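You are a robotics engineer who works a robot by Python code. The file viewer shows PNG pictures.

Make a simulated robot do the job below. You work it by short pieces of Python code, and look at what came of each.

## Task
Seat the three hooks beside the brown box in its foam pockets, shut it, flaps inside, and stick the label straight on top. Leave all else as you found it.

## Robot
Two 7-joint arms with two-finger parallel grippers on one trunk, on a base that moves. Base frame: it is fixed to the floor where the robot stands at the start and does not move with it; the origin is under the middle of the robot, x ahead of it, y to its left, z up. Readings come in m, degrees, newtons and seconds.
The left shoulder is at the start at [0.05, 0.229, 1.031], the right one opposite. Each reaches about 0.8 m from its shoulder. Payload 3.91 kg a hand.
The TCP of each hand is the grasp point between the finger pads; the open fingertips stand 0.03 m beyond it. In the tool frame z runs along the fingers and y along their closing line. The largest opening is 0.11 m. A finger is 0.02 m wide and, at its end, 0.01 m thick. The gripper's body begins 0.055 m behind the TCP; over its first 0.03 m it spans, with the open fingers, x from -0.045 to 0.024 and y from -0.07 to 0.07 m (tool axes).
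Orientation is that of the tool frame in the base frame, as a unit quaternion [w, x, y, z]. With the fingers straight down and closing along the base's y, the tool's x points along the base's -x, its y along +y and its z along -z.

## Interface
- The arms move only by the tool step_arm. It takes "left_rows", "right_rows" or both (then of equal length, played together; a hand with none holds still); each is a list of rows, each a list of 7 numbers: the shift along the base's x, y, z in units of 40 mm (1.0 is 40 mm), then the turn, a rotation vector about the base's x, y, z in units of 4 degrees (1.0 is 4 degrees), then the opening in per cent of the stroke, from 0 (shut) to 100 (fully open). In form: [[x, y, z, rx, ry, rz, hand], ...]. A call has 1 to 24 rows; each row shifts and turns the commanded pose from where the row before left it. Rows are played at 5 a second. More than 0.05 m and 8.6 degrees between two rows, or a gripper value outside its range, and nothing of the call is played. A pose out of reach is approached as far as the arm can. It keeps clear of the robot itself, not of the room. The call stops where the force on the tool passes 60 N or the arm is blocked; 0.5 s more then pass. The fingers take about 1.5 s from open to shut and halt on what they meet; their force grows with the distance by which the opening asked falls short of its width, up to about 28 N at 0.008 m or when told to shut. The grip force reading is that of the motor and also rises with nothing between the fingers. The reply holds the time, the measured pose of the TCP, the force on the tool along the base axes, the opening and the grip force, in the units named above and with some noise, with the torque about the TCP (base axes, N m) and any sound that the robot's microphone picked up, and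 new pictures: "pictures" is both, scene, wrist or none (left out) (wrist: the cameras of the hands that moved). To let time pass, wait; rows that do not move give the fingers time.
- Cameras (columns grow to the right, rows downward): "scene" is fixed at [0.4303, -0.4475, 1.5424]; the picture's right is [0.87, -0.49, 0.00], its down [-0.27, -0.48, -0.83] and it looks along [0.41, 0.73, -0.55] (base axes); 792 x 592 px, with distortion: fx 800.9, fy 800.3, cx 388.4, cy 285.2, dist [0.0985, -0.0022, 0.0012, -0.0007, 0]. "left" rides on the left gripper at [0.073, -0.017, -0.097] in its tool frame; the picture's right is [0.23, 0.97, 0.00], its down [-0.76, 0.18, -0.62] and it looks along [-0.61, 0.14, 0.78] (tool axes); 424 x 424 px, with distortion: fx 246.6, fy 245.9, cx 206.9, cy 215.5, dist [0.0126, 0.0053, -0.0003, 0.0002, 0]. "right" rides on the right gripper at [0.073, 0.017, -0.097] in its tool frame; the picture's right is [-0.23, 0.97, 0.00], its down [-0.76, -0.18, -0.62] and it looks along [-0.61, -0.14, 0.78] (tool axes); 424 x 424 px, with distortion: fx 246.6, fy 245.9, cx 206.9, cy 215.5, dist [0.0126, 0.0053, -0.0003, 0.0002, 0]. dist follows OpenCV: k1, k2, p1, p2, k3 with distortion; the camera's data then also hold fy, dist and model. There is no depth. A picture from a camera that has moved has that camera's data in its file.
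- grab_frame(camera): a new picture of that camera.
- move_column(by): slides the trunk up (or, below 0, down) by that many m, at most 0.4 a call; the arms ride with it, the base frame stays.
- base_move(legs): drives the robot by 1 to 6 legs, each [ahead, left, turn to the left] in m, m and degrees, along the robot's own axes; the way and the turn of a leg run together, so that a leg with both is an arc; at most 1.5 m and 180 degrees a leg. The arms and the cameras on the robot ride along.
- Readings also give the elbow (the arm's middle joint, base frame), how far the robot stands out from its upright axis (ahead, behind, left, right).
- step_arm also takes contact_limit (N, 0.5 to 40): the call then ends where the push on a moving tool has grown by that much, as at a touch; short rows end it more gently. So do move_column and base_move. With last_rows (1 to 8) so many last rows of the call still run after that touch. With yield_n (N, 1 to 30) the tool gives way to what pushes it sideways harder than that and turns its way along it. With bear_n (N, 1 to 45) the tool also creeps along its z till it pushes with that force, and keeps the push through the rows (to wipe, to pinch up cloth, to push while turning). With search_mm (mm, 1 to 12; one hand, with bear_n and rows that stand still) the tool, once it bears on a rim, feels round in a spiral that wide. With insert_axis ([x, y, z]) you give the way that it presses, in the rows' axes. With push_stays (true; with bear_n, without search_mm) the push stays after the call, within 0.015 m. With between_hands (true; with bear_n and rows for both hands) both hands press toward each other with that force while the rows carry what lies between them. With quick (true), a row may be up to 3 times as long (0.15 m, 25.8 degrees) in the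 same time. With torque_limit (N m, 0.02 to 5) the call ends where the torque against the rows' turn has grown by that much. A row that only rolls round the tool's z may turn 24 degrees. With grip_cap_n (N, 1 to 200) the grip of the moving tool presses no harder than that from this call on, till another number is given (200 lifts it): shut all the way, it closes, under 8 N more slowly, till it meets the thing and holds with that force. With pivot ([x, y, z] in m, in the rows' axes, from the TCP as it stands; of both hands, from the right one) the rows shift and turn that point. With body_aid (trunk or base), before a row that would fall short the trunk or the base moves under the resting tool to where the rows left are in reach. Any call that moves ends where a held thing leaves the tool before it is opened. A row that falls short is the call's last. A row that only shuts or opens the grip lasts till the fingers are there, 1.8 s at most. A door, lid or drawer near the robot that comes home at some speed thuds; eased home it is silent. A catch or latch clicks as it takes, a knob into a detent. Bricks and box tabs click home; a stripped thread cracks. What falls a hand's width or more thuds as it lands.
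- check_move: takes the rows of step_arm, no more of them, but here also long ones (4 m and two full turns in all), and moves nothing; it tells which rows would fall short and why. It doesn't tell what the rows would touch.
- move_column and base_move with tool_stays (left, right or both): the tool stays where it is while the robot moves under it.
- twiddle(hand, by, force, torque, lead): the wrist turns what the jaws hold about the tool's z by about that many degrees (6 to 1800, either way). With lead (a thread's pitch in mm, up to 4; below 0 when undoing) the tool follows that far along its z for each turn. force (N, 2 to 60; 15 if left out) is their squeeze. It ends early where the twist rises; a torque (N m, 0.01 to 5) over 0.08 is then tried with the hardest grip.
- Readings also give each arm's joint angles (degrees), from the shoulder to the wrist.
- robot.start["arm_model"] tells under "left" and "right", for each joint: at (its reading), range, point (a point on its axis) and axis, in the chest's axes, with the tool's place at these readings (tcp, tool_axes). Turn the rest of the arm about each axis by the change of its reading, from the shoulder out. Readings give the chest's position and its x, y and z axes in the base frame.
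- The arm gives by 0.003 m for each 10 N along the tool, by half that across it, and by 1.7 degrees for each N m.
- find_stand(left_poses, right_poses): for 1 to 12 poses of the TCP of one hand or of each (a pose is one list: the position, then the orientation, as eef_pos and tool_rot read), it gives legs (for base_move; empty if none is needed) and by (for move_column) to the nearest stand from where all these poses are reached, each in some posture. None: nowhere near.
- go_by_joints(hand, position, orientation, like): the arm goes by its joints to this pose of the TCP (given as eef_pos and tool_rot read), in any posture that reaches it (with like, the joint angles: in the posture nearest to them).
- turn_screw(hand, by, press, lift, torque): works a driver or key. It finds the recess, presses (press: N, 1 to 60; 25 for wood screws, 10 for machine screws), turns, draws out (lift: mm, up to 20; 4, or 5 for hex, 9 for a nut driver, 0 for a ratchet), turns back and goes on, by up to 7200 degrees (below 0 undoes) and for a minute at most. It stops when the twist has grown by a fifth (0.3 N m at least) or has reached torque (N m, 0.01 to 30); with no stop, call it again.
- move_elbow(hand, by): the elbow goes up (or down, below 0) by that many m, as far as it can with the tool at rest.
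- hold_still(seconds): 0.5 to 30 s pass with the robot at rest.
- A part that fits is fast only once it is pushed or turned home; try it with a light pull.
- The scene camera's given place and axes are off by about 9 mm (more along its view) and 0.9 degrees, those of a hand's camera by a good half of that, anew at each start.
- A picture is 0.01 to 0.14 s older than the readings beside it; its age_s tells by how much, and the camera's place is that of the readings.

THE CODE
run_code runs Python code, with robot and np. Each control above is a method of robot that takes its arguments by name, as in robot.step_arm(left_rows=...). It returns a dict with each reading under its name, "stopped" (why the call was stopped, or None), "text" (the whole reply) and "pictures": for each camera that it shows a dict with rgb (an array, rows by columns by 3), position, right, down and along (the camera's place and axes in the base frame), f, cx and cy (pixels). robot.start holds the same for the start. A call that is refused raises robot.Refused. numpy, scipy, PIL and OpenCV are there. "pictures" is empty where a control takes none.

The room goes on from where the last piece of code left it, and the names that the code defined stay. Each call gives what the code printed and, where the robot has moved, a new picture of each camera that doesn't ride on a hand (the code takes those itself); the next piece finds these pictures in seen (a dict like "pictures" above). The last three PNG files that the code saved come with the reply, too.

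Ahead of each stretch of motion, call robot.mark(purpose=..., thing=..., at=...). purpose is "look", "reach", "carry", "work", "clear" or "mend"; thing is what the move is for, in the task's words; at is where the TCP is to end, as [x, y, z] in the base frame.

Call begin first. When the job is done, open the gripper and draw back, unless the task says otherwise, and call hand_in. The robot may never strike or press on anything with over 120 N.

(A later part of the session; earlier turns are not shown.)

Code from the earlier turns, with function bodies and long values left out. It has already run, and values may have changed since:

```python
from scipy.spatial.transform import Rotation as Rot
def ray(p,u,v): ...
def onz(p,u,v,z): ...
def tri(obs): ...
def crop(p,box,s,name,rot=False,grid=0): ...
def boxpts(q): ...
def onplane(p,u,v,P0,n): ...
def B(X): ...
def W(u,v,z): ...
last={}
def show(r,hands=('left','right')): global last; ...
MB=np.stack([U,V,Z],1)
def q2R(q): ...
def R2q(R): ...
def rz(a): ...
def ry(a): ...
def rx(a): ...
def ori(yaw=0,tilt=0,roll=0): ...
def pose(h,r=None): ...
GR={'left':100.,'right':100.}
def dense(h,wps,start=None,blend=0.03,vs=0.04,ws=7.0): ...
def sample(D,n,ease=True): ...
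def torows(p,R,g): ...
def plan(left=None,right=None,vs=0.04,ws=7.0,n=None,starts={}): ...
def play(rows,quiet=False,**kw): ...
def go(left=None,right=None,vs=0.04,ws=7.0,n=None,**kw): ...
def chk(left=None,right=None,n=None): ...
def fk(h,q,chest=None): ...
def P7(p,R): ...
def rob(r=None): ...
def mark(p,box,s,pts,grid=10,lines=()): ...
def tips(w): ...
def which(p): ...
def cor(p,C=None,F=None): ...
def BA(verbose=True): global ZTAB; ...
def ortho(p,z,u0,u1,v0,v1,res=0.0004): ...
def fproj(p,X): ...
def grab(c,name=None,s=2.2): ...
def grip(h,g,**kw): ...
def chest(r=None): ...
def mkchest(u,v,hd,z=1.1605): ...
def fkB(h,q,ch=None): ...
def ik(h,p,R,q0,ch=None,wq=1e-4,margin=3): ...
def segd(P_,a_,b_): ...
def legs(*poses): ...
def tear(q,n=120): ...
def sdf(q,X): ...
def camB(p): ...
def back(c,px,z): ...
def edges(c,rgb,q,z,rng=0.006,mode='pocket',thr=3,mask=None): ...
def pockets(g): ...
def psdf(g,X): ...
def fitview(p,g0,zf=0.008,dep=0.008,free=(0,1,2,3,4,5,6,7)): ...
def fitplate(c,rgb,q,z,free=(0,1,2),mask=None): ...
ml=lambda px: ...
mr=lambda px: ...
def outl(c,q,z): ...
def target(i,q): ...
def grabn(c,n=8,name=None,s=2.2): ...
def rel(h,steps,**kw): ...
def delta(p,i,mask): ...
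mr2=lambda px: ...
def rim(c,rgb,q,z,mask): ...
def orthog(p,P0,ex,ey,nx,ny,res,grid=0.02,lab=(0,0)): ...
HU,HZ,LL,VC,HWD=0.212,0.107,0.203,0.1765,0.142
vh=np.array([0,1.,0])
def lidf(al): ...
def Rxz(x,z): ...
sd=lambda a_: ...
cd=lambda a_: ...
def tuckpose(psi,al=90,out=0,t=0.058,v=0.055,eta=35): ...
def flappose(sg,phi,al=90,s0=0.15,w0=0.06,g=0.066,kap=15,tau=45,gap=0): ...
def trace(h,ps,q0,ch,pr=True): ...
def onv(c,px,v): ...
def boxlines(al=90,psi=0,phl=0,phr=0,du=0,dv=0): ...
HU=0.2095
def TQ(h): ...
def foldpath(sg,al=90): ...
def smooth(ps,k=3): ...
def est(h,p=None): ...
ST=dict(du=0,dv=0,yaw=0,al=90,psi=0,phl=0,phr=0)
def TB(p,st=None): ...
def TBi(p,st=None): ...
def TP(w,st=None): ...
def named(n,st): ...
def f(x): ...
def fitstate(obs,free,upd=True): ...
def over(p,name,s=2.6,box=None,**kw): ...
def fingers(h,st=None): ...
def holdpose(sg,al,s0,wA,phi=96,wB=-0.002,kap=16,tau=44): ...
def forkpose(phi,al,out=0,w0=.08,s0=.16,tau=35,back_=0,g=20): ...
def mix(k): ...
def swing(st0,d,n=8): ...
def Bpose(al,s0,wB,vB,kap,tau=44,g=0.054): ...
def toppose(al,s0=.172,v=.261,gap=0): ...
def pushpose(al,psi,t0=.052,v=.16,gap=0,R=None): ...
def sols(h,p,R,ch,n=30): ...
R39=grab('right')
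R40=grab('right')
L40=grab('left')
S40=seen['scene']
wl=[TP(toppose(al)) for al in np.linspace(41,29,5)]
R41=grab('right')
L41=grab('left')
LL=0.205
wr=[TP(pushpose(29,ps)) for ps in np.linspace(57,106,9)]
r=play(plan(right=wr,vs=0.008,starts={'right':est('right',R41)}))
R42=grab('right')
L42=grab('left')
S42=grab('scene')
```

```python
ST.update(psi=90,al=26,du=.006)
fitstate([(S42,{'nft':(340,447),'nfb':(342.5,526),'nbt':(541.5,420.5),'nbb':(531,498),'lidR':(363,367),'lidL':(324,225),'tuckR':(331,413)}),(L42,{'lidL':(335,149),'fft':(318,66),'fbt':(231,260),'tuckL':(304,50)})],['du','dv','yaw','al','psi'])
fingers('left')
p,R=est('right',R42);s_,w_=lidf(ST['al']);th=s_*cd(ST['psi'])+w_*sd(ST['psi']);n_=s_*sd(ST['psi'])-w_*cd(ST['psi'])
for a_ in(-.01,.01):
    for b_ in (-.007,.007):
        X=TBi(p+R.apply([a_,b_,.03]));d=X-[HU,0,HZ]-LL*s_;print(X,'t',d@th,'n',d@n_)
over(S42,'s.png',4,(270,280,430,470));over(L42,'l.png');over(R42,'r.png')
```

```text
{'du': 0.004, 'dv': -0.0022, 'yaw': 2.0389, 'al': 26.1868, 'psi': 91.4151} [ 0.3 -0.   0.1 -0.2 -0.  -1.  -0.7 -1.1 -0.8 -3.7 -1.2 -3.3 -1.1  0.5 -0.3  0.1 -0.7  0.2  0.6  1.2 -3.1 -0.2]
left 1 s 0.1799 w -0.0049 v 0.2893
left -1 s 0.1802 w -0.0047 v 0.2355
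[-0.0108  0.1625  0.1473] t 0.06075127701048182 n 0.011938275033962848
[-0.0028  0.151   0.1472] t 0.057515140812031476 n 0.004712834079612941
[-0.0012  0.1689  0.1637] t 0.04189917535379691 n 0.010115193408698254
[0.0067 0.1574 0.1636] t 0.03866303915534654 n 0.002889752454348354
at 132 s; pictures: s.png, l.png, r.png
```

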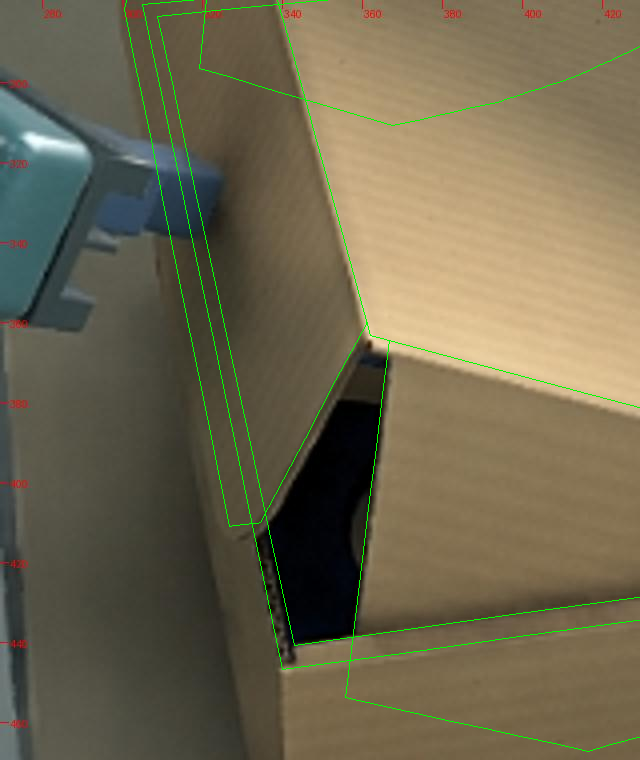

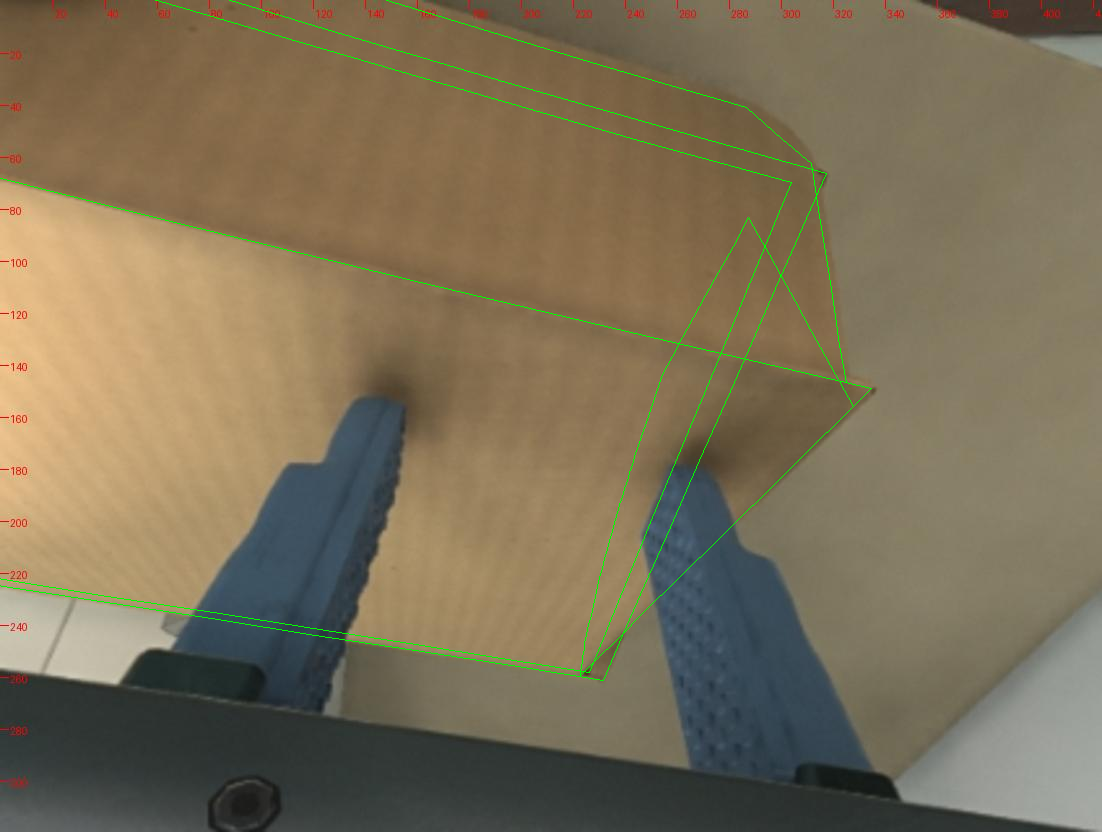

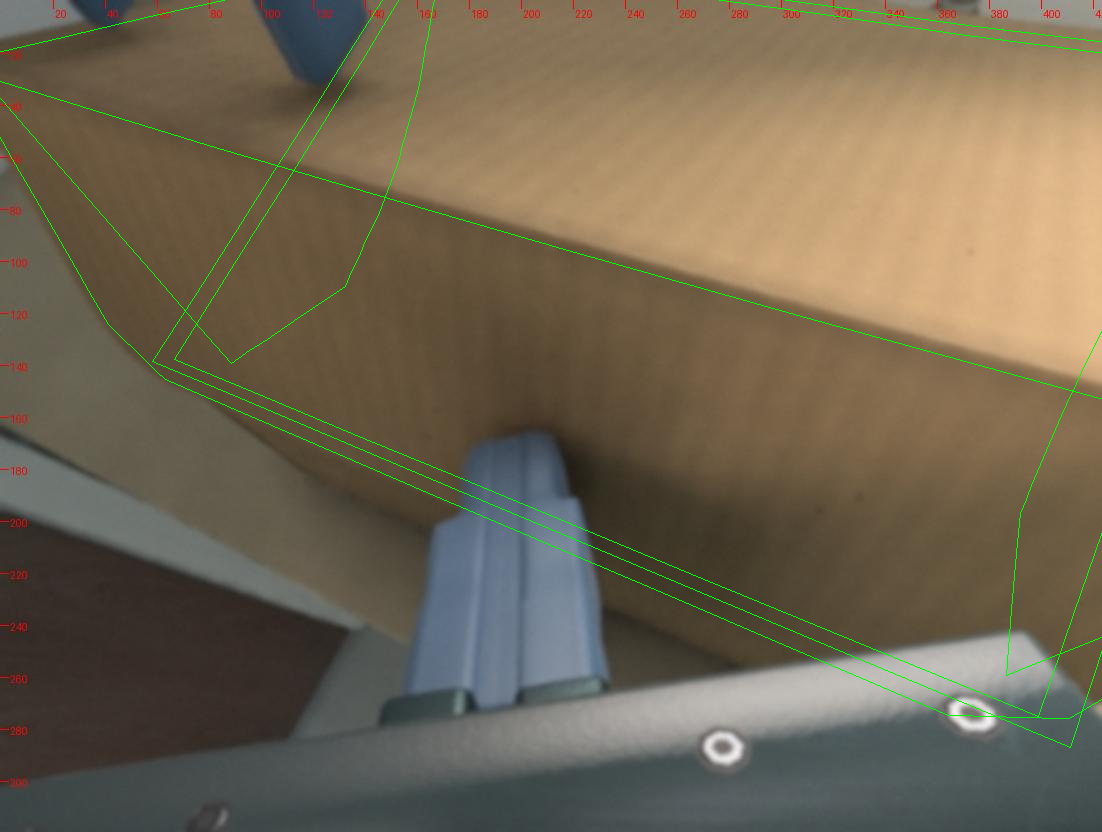

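```python
def rel2(steps,**kw):
    rows={'left_rows':[],'right_rows':[]}
    for dl,dr,n in steps:
        for h,d in(('left',dl),('right',dr)): rows[h+'_rows']+=[[float(x) for x in [*(MB@np.array(d,float)/n/.04),0,0,0,GR[h]]]]*n
    return play(rows,**kw)
r=rel2([((0,0,-0.0045),(0.001,0,0),2),((0,0,0),(0.0105,0.0004,-0.0005),4)])
ST['psi']=105
R43=grab('right');over(R43,'r.png');L43=grab('left');over(L43,'l.png');S43=grab('scene');over(S43,'s.png',4,(270,280,430,470))
```

```text
t 133.6 stopped None
left B [0.0618 0.2584 0.2185] F(uvz) [ 4.4 -1.1  2.4] w 0.0539 g 0.1 elbowB [-0.16   0.463  0.436] j [108.0, 46.6, -109.6, 92.0, 102.1, -83.1, 47.8]
right B [-0.0079  0.1397  0.1683] F(uvz) [-5.5 -1.7 -2. ] w 0.0 g 20.9 elbowB [-0.112 -0.205  0.442] j [104.3, 1.9, -120.6, 109.3, -153.5, 50.2, 106.2]
left joints allow a turn about the tool's z of [220.0, -130.0]
right joints allow a turn about the tool's z of [120.0, -320.0]
at 134 s; pictures: scene, r.png, l.png, s.png
```

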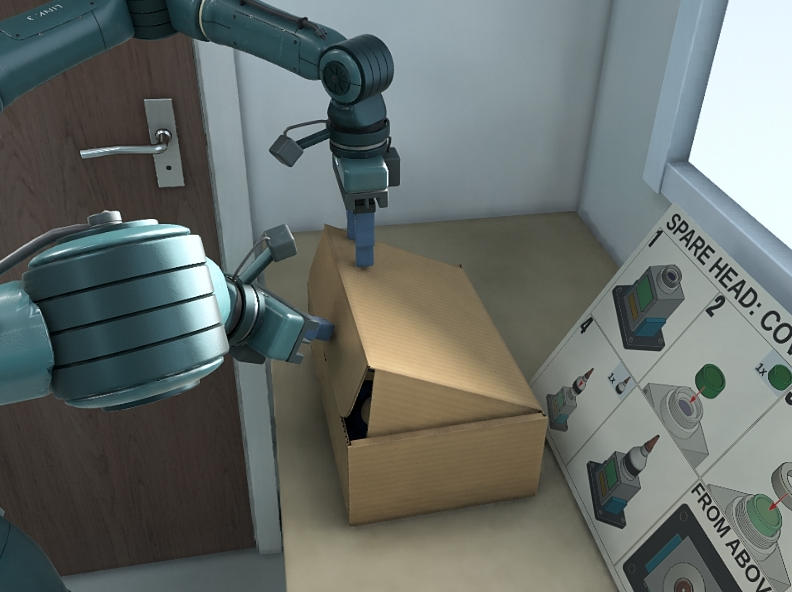

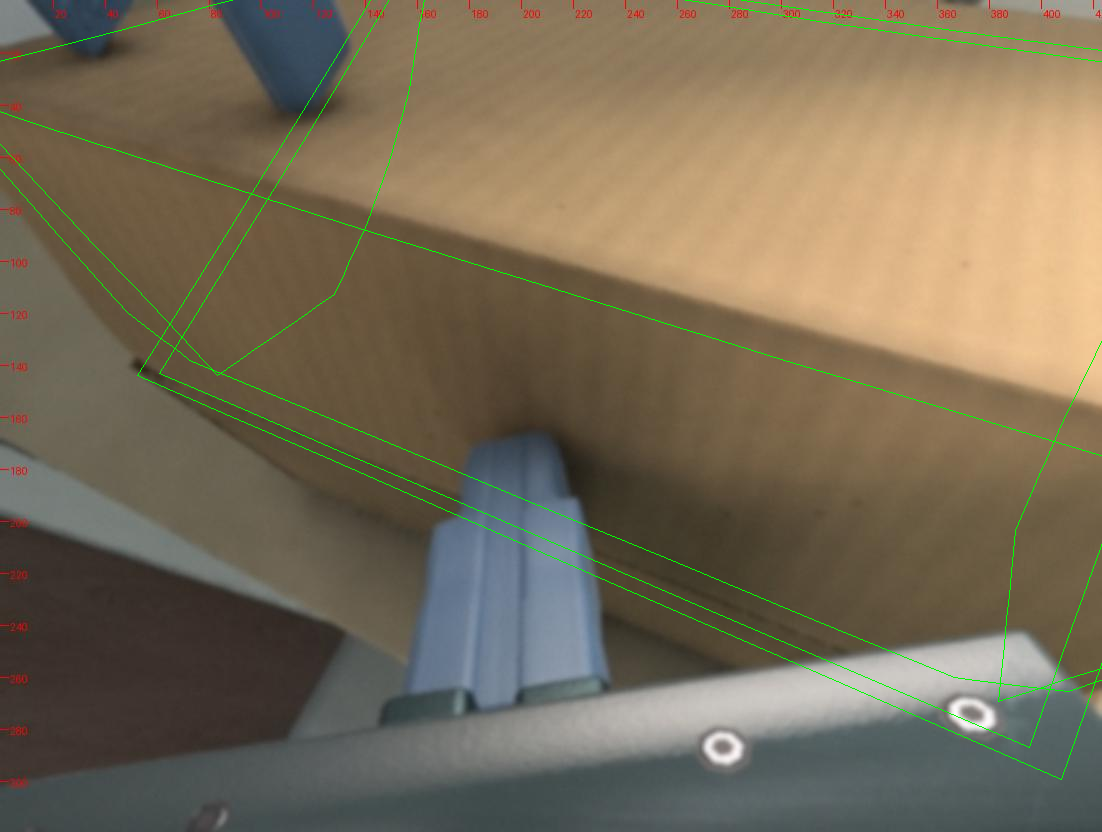

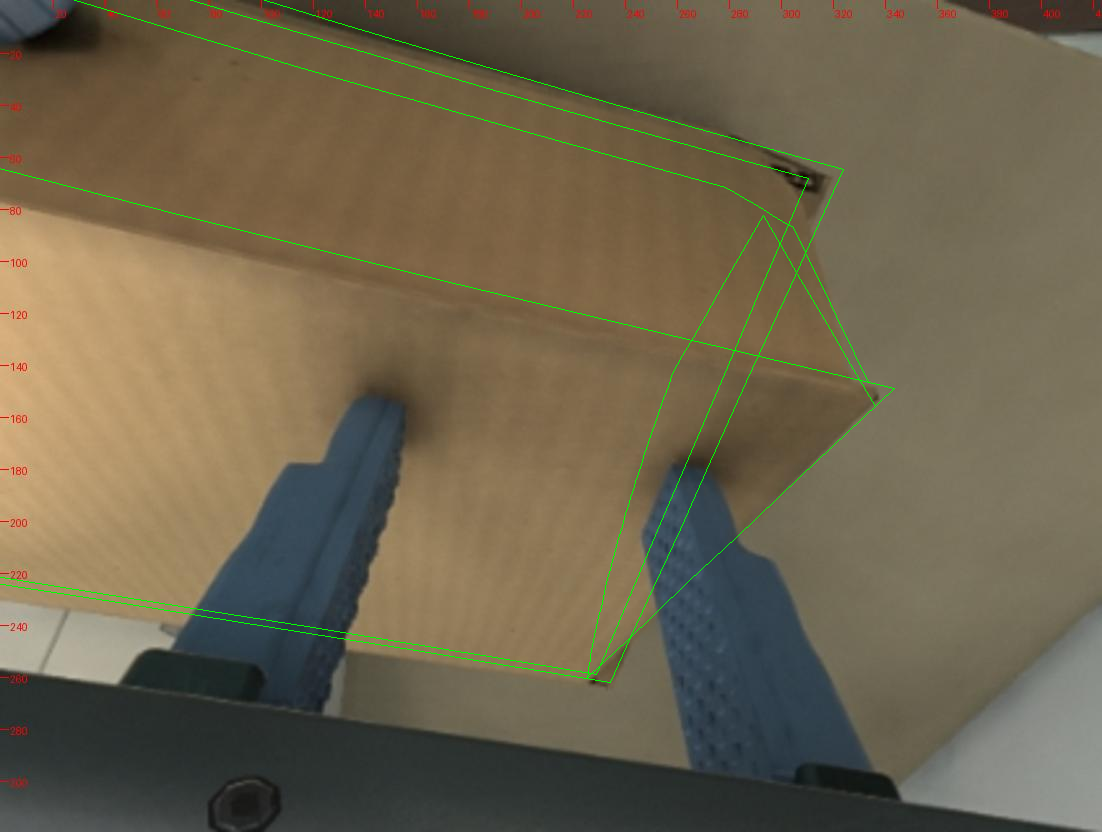

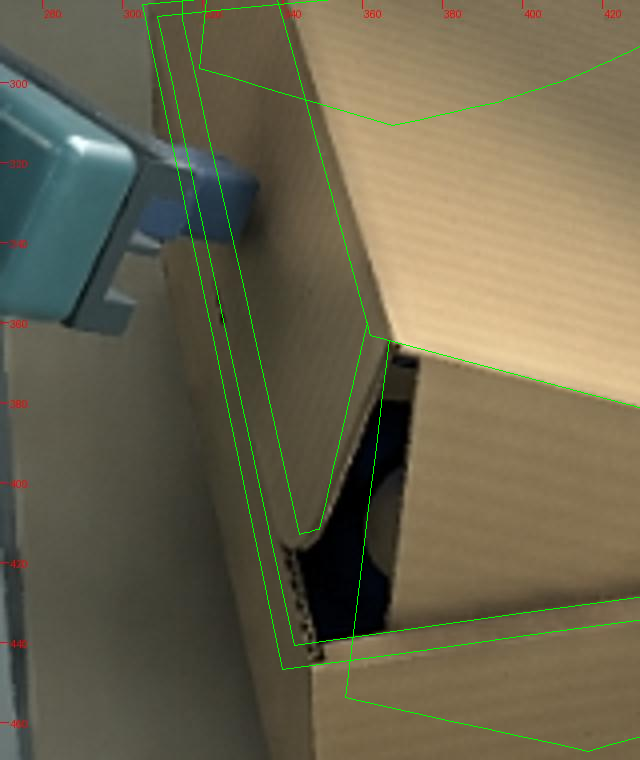

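```python
ST.update(psi=98)
fitstate([(S43,{'nft':(347.5,446.5),'nfb':(349.5,525),'nbt':(547,417),'nbb':(536,494.5),'lidR':(369.5,365),'lidL':(327,224),'tuckR':(344,415)}),(L43,{'lidL':(336,153),'fft':(319,68),'fbt':(233,263),'tuckL':(299,71)}),(R43,{'fft':(50,140)})],['du','dv','yaw','al','psi'])
fingers('left')
def tipinfo(p,R):
    s_,w_=lidf(ST['al']);th=s_*cd(ST['psi'])+w_*sd(ST['psi']);n_=s_*sd(ST['psi'])-w_*cd(ST['psi'])
    for a_ in(-.01,.01):
        X=TBi(p+R.apply([a_,.007,.03]));d=X-[HU,0,HZ]-LL*s_;print(X,'t %.4f n %.4f'%(d@th,d@n_))
    print('flap edge',np.array([HU,0,HZ])+LL*s_+.08*th)
p,R=est('right',R43);tipinfo(p,R)
piv=p+R.apply([.01,.007,.03]);Rd=Rot.from_rotvec(-rz(ST['yaw']).apply(vh)*np.radians(24))
wr=[(piv+Rd.apply(p-piv)+[0.0045,0,0],Rd*R)]
tipinfo(*wr[0]);trace('right',wr,last['right_joint angles'],chest());chk(right=wr)
crop(S43,(310,340,390,460),10,'s.png',grid=10)
```

```text
{'du': 0.0096, 'dv': -0.0017, 'yaw': 2.6221, 'al': 25.598, 'psi': 97.9778} [ 0.   0.  -0.1  0.3  0.6  0.8 -0.   0.5 -0.9 -0.6 -1.4 -1.   0.7  1.   0.9  0.5  0.9  3.   1.5  1.3 -4.  -1.6  5.2  0.5]
left 1 s 0.1816 w -0.0034 v 0.2890
left -1 s 0.1825 w -0.0033 v 0.2351
[-0.0001  0.1519  0.1443] t 0.0564 n 0.0080
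[0.0097 0.1582 0.1605] t 0.0379 n 0.0036
flap edge [0.0004 0.     0.1193]
[0.0119 0.1516 0.1417] t 0.0552 n -0.0042
[0.0142 0.158  0.1605] t 0.0366 n -0.0007
flap edge [0.0004 0.     0.1193]
   [-0.005  0.14   0.157] [ 115.  -20. -137.  108. -161.   68.  131.] err 0.029 elb [-0.14 -0.09  0.48] d 0.389
right hand would fall short: row 3, 4 (row 3: joint 5 at its end (1 is at the shoulder); short by 0.003 m and 6.0 degrees; another posture of the arm reaches the last pose; with body_aid the robot looks for a place from which the rows are in reach)
at 134 s; pictures: scene, s.png
```

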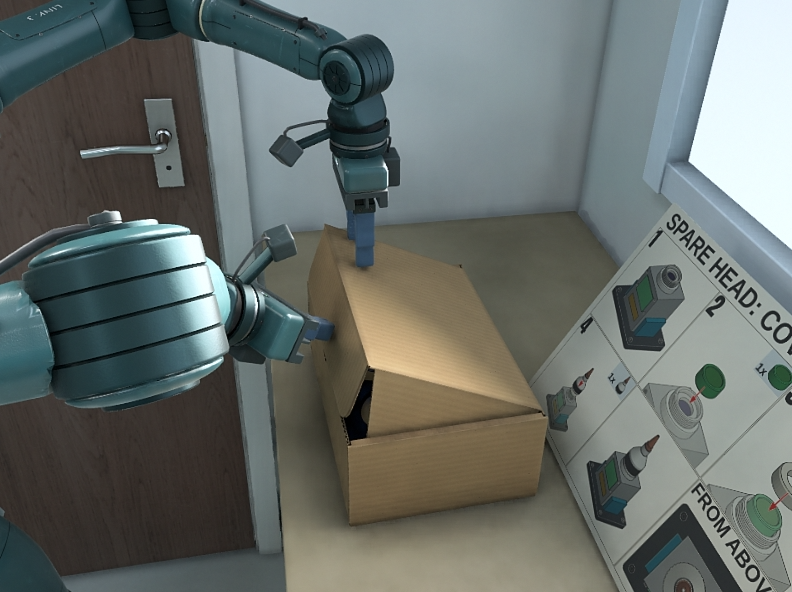

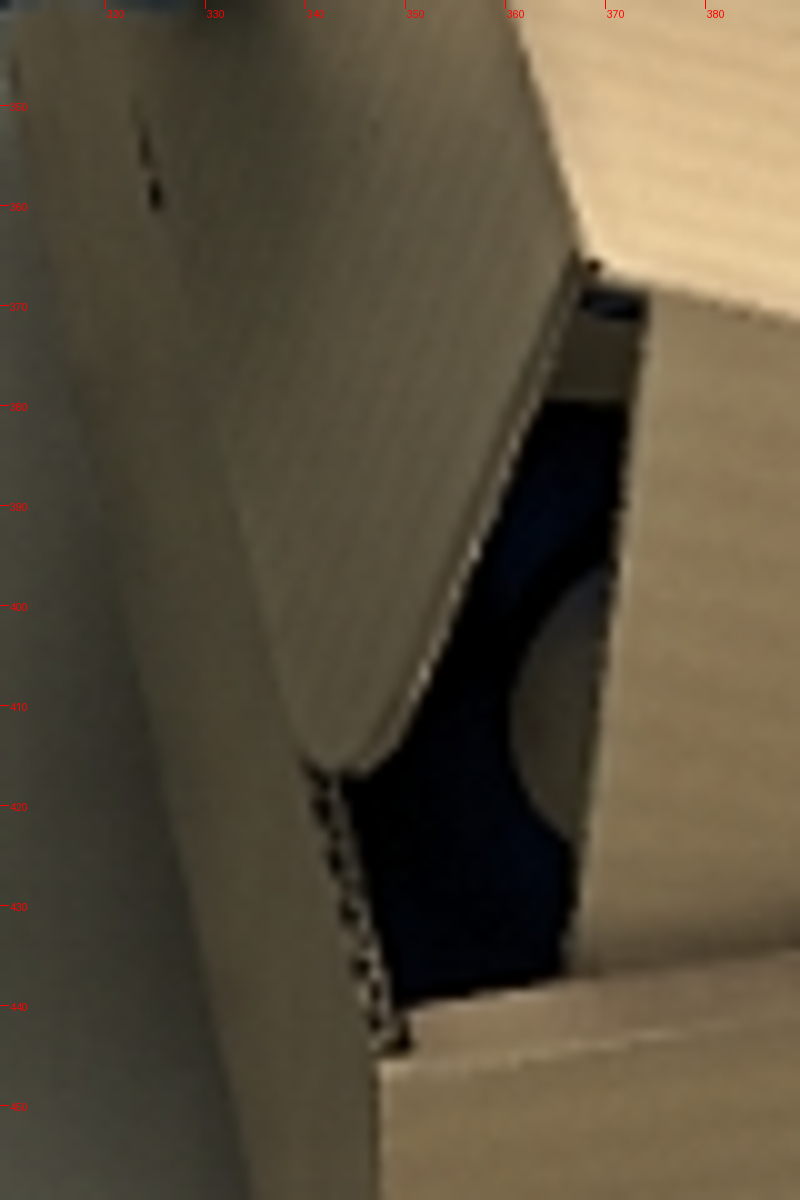

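```python
r=rel2([((-0.002,0,0),(0.0055,0.001,0.0008),3)])
ST['psi']=105
R44=grab('right');L44=grab('left');S44=grab('scene')
crop(S44,(300,270,400,460),7,'s.png',grid=10);crop(L44,(0,0,424,200),3.5,'l.png',grid=20);crop(R44,(0,60,424,280),3.5,'r.png',grid=20)
```

```text
t 134.4 stopped None
left B [0.0606 0.2588 0.2194] F(uvz) [4.2 0.7 4.9] w 0.0538 g 0.1 elbowB [-0.162  0.462  0.436] j [108.3, 46.9, -109.5, 92.8, 101.9, -83.2, 48.3]
right B [-0.0028  0.1394  0.171 ] F(uvz) [-6.  -1.6 -3.8] w 0.0 g 20.8 elbowB [-0.112 -0.205  0.442] j [104.4, 1.9, -120.6, 108.3, -152.8, 49.3, 105.5]
left joints allow a turn about the tool's z of [220.0, -120.0]
right joints allow a turn about the tool's z of [120.0, -320.0]
at 134 s; pictures: scene, s.png, l.png, r.png
```

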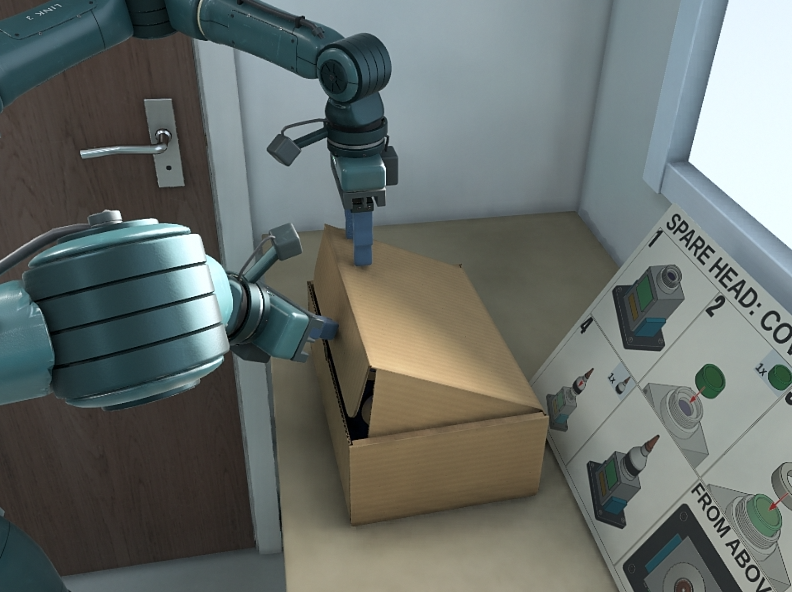

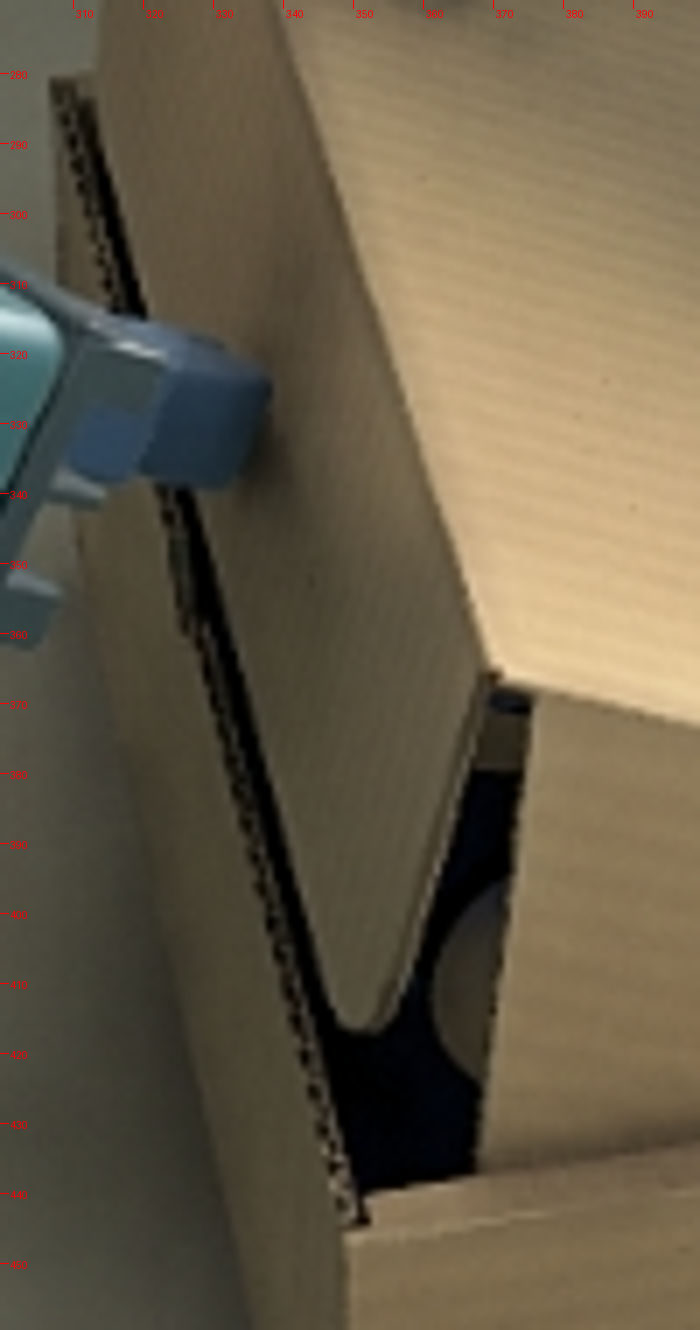

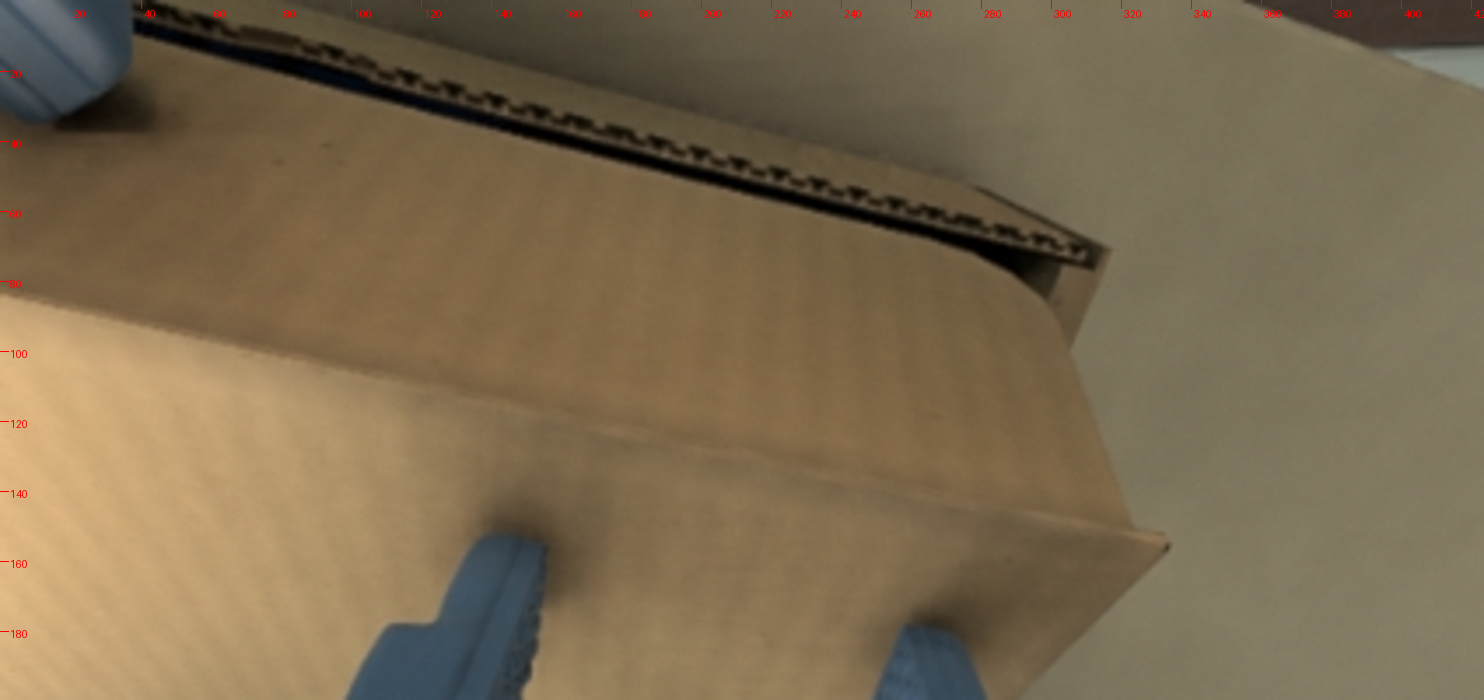

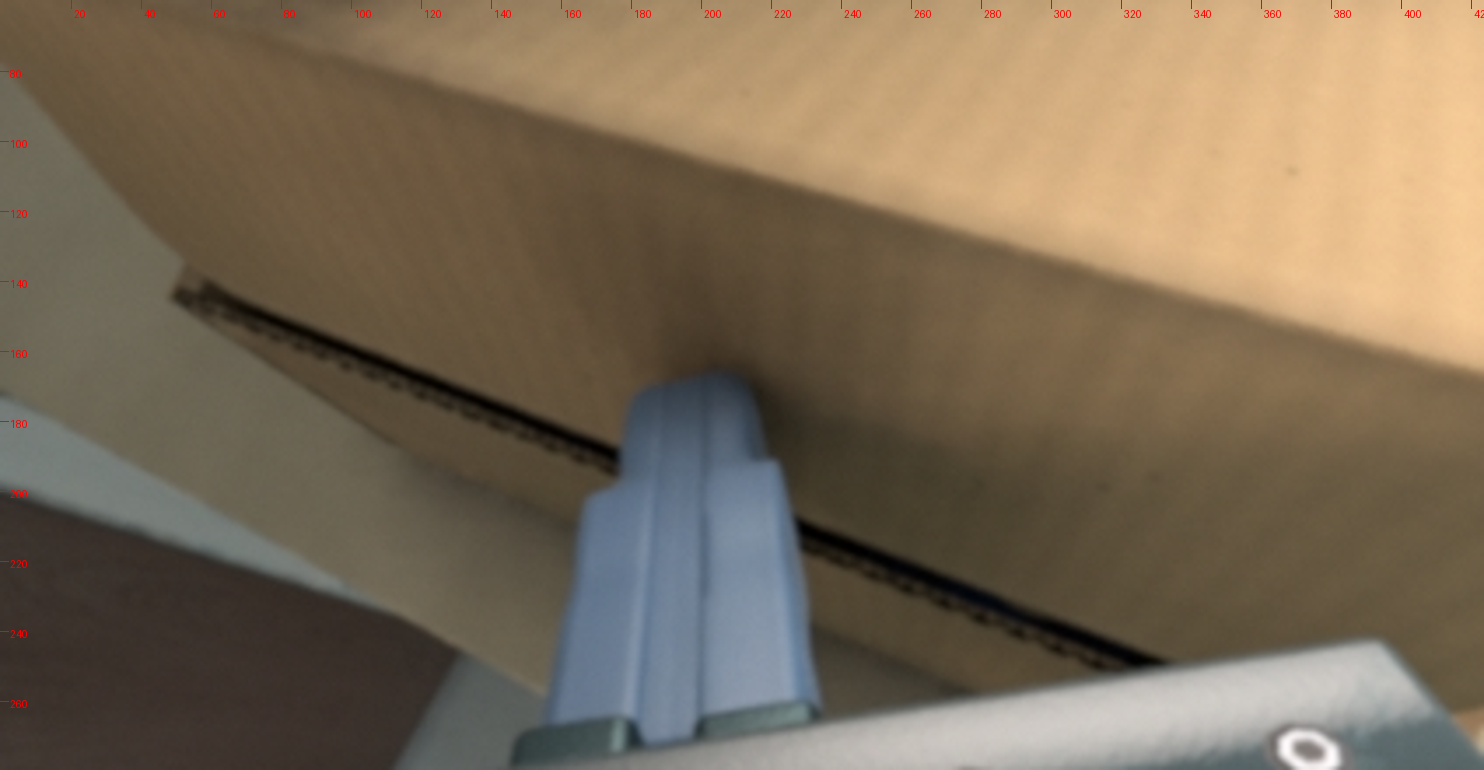

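```python
r=rel2([((-0.0048,-0.0002,-0.0109),(-0.0024,0,-0.0128),3),((-0.0041,-0.0002,-0.0112),(-0.0023,0,-0.0131),3)])
R45=grab('right');L45=grab('left');S45=grab('scene')
crop(S45,(300,240,400,460),6,'s.png',grid=10);crop(L45,(0,0,424,300),3,'l.png',grid=20);crop(R45,(0,0,424,280),3,'r.png',grid=20)
```

```text
t 135.9 stopped None
left B [0.0507 0.2576 0.1968] F(uvz) [3.2 0.3 3.7] w 0.054 g 0.7 elbowB [-0.163  0.467  0.429] j [106.1, 48.0, -110.1, 95.4, 100.0, -80.8, 49.7]
right B [-0.0067  0.1401  0.1432] F(uvz) [-5.4 -1.5 -1.5] w 0.0 g 21.1 elbowB [-0.107 -0.204  0.419] j [100.3, 1.2, -122.2, 107.3, -157.5, 50.5, 107.3]
left joints allow a turn about the tool's z of [220.0, -120.0]
right joints allow a turn about the tool's z of [110.0, -320.0]
at 136 s; pictures: scene, s.png, l.png, r.png
```

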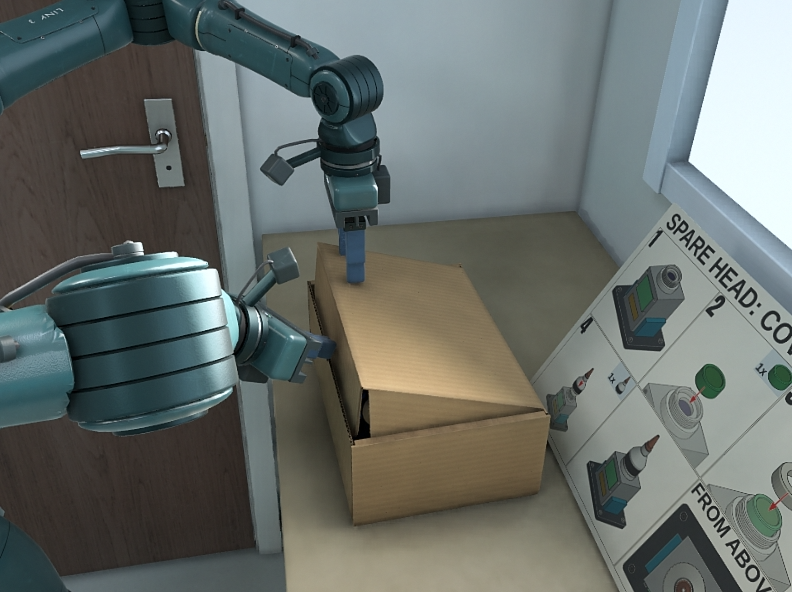

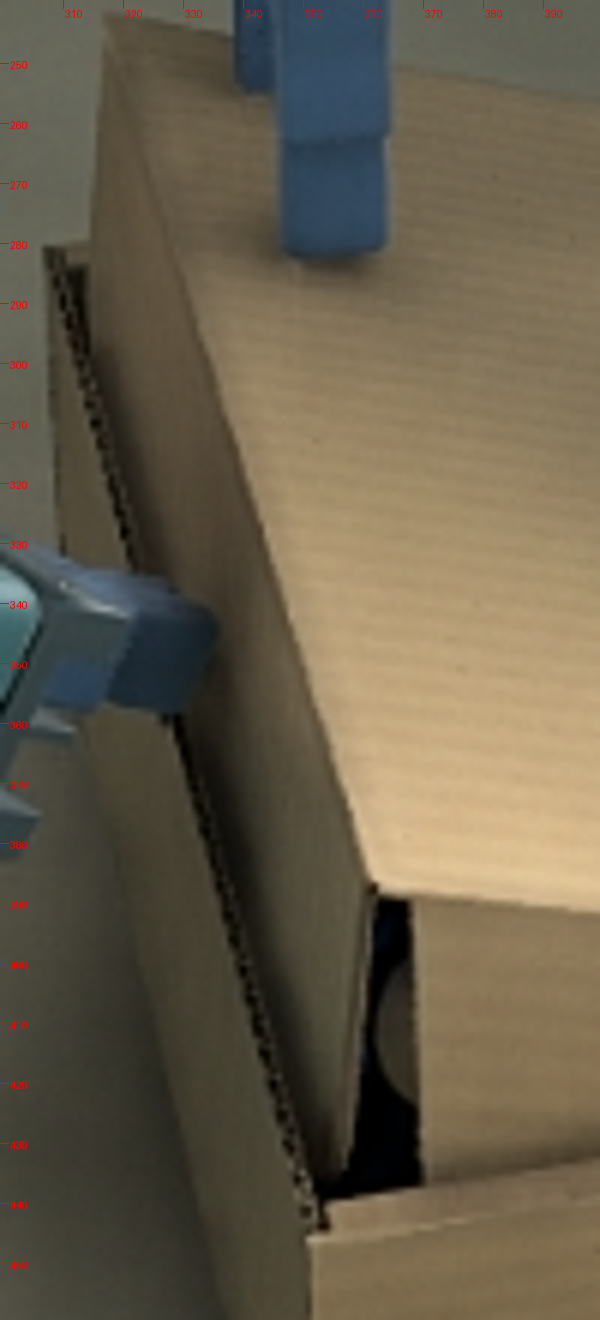

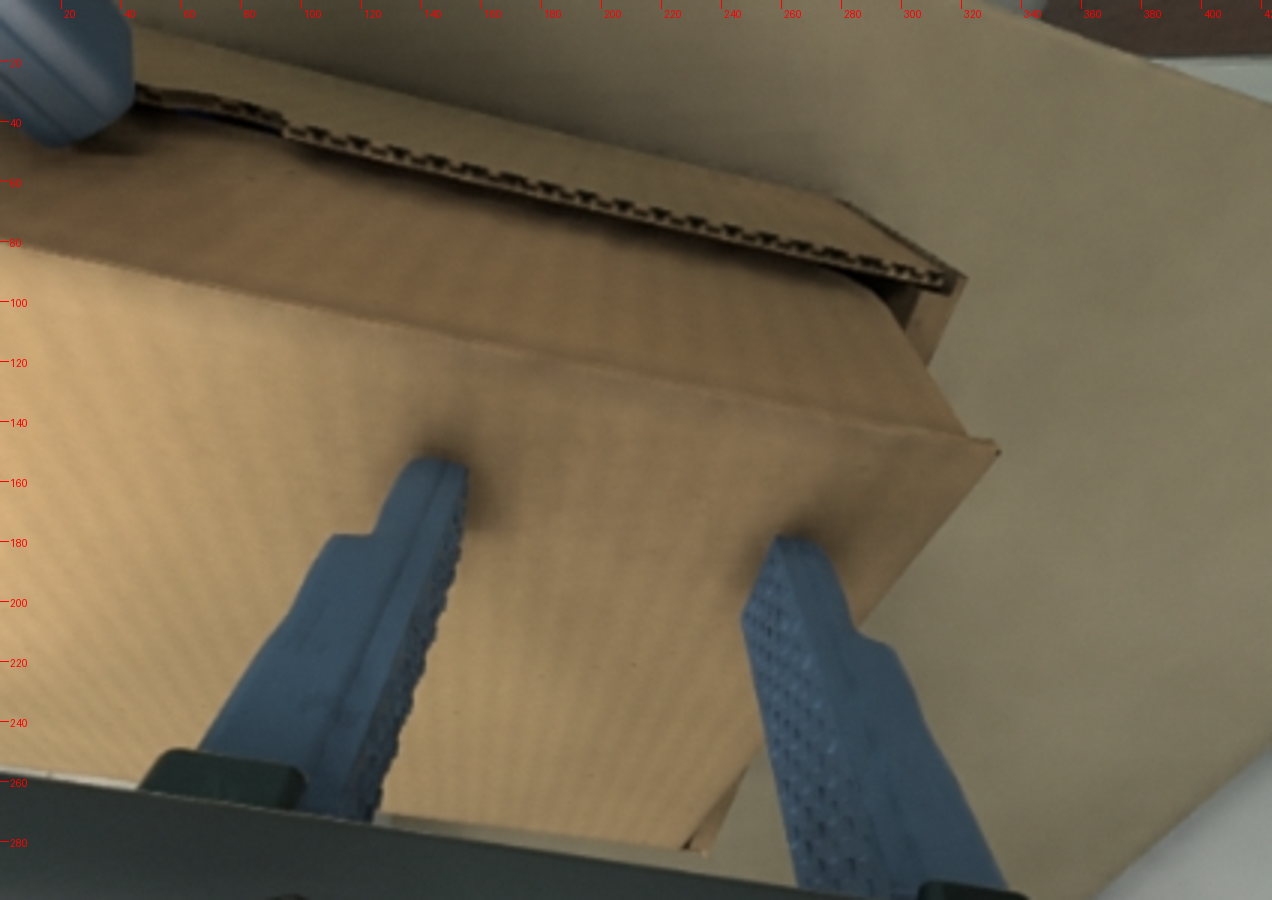

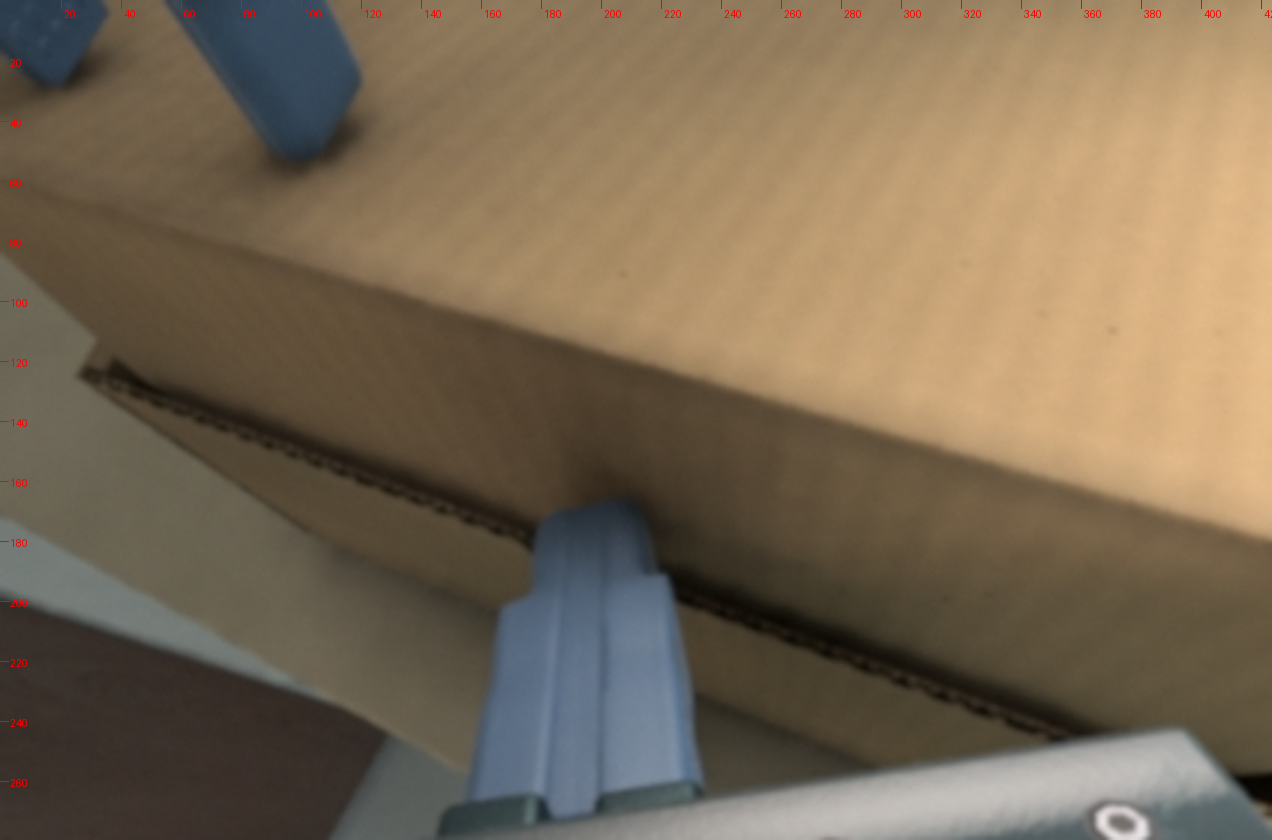

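```python
robot.mark(purpose='work',thing='lid of the box',at=W(0.042,0.257,0.138).tolist())
r=rel2([((-0.0015,0,-0.005),(-0.016,-0.005,0.002),2),((-0.0045,0,-0.019),(-0.025,-0.035,0.025),3),((-0.0027,0,-0.0227),(-0.015,-0.045,0.03),3)])
L46=grab('left');S46=grab('scene')
r=rel('left',[((0,0,-0.0125),5)],contact_limit=6)
R47=grab('right');L47=grab('left');S47=grab('scene')
crop(S47,(290,240,560,540),4,'s.png',grid=10);crop(L47,(0,0,424,300),3,'l.png',grid=20);crop(R47,(0,0,424,280),3,'r.png',grid=20)
```

```text
t 138.0 stopped None
left B [0.0426 0.2581 0.1474] F(uvz) [-1.3 -0.3  2.6] w 0.054 g 0.2 elbowB [-0.16   0.466  0.415] j [102.3, 48.2, -113.5, 97.2, 96.7, -74.9, 51.3]
right B [-0.0616  0.0552  0.2026] F(uvz) [-0.9 -0.   0. ] w 0.0 g 21.3 elbowB [-0.137 -0.288  0.472] j [110.9, 17.1, -122.1, 131.6, -157.3, 56.4, 108.5]
left joints allow a turn about the tool's z of [220.0, -120.0]
right joints allow a turn about the tool's z of [130.0, -300.0]
t 139.3 stopped None
left B [0.0424 0.2571 0.1369] F(uvz) [0.8 0.8 3.5] w 0.054 g 0.1 elbowB [-0.159  0.467  0.409] j [100.9, 47.9, -113.8, 97.0, 95.5, -73.7, 51.6]
left joints allow a turn about the tool's z of [220.0, -120.0]
at 139 s; pictures: scene, s.png, l.png, r.png
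```

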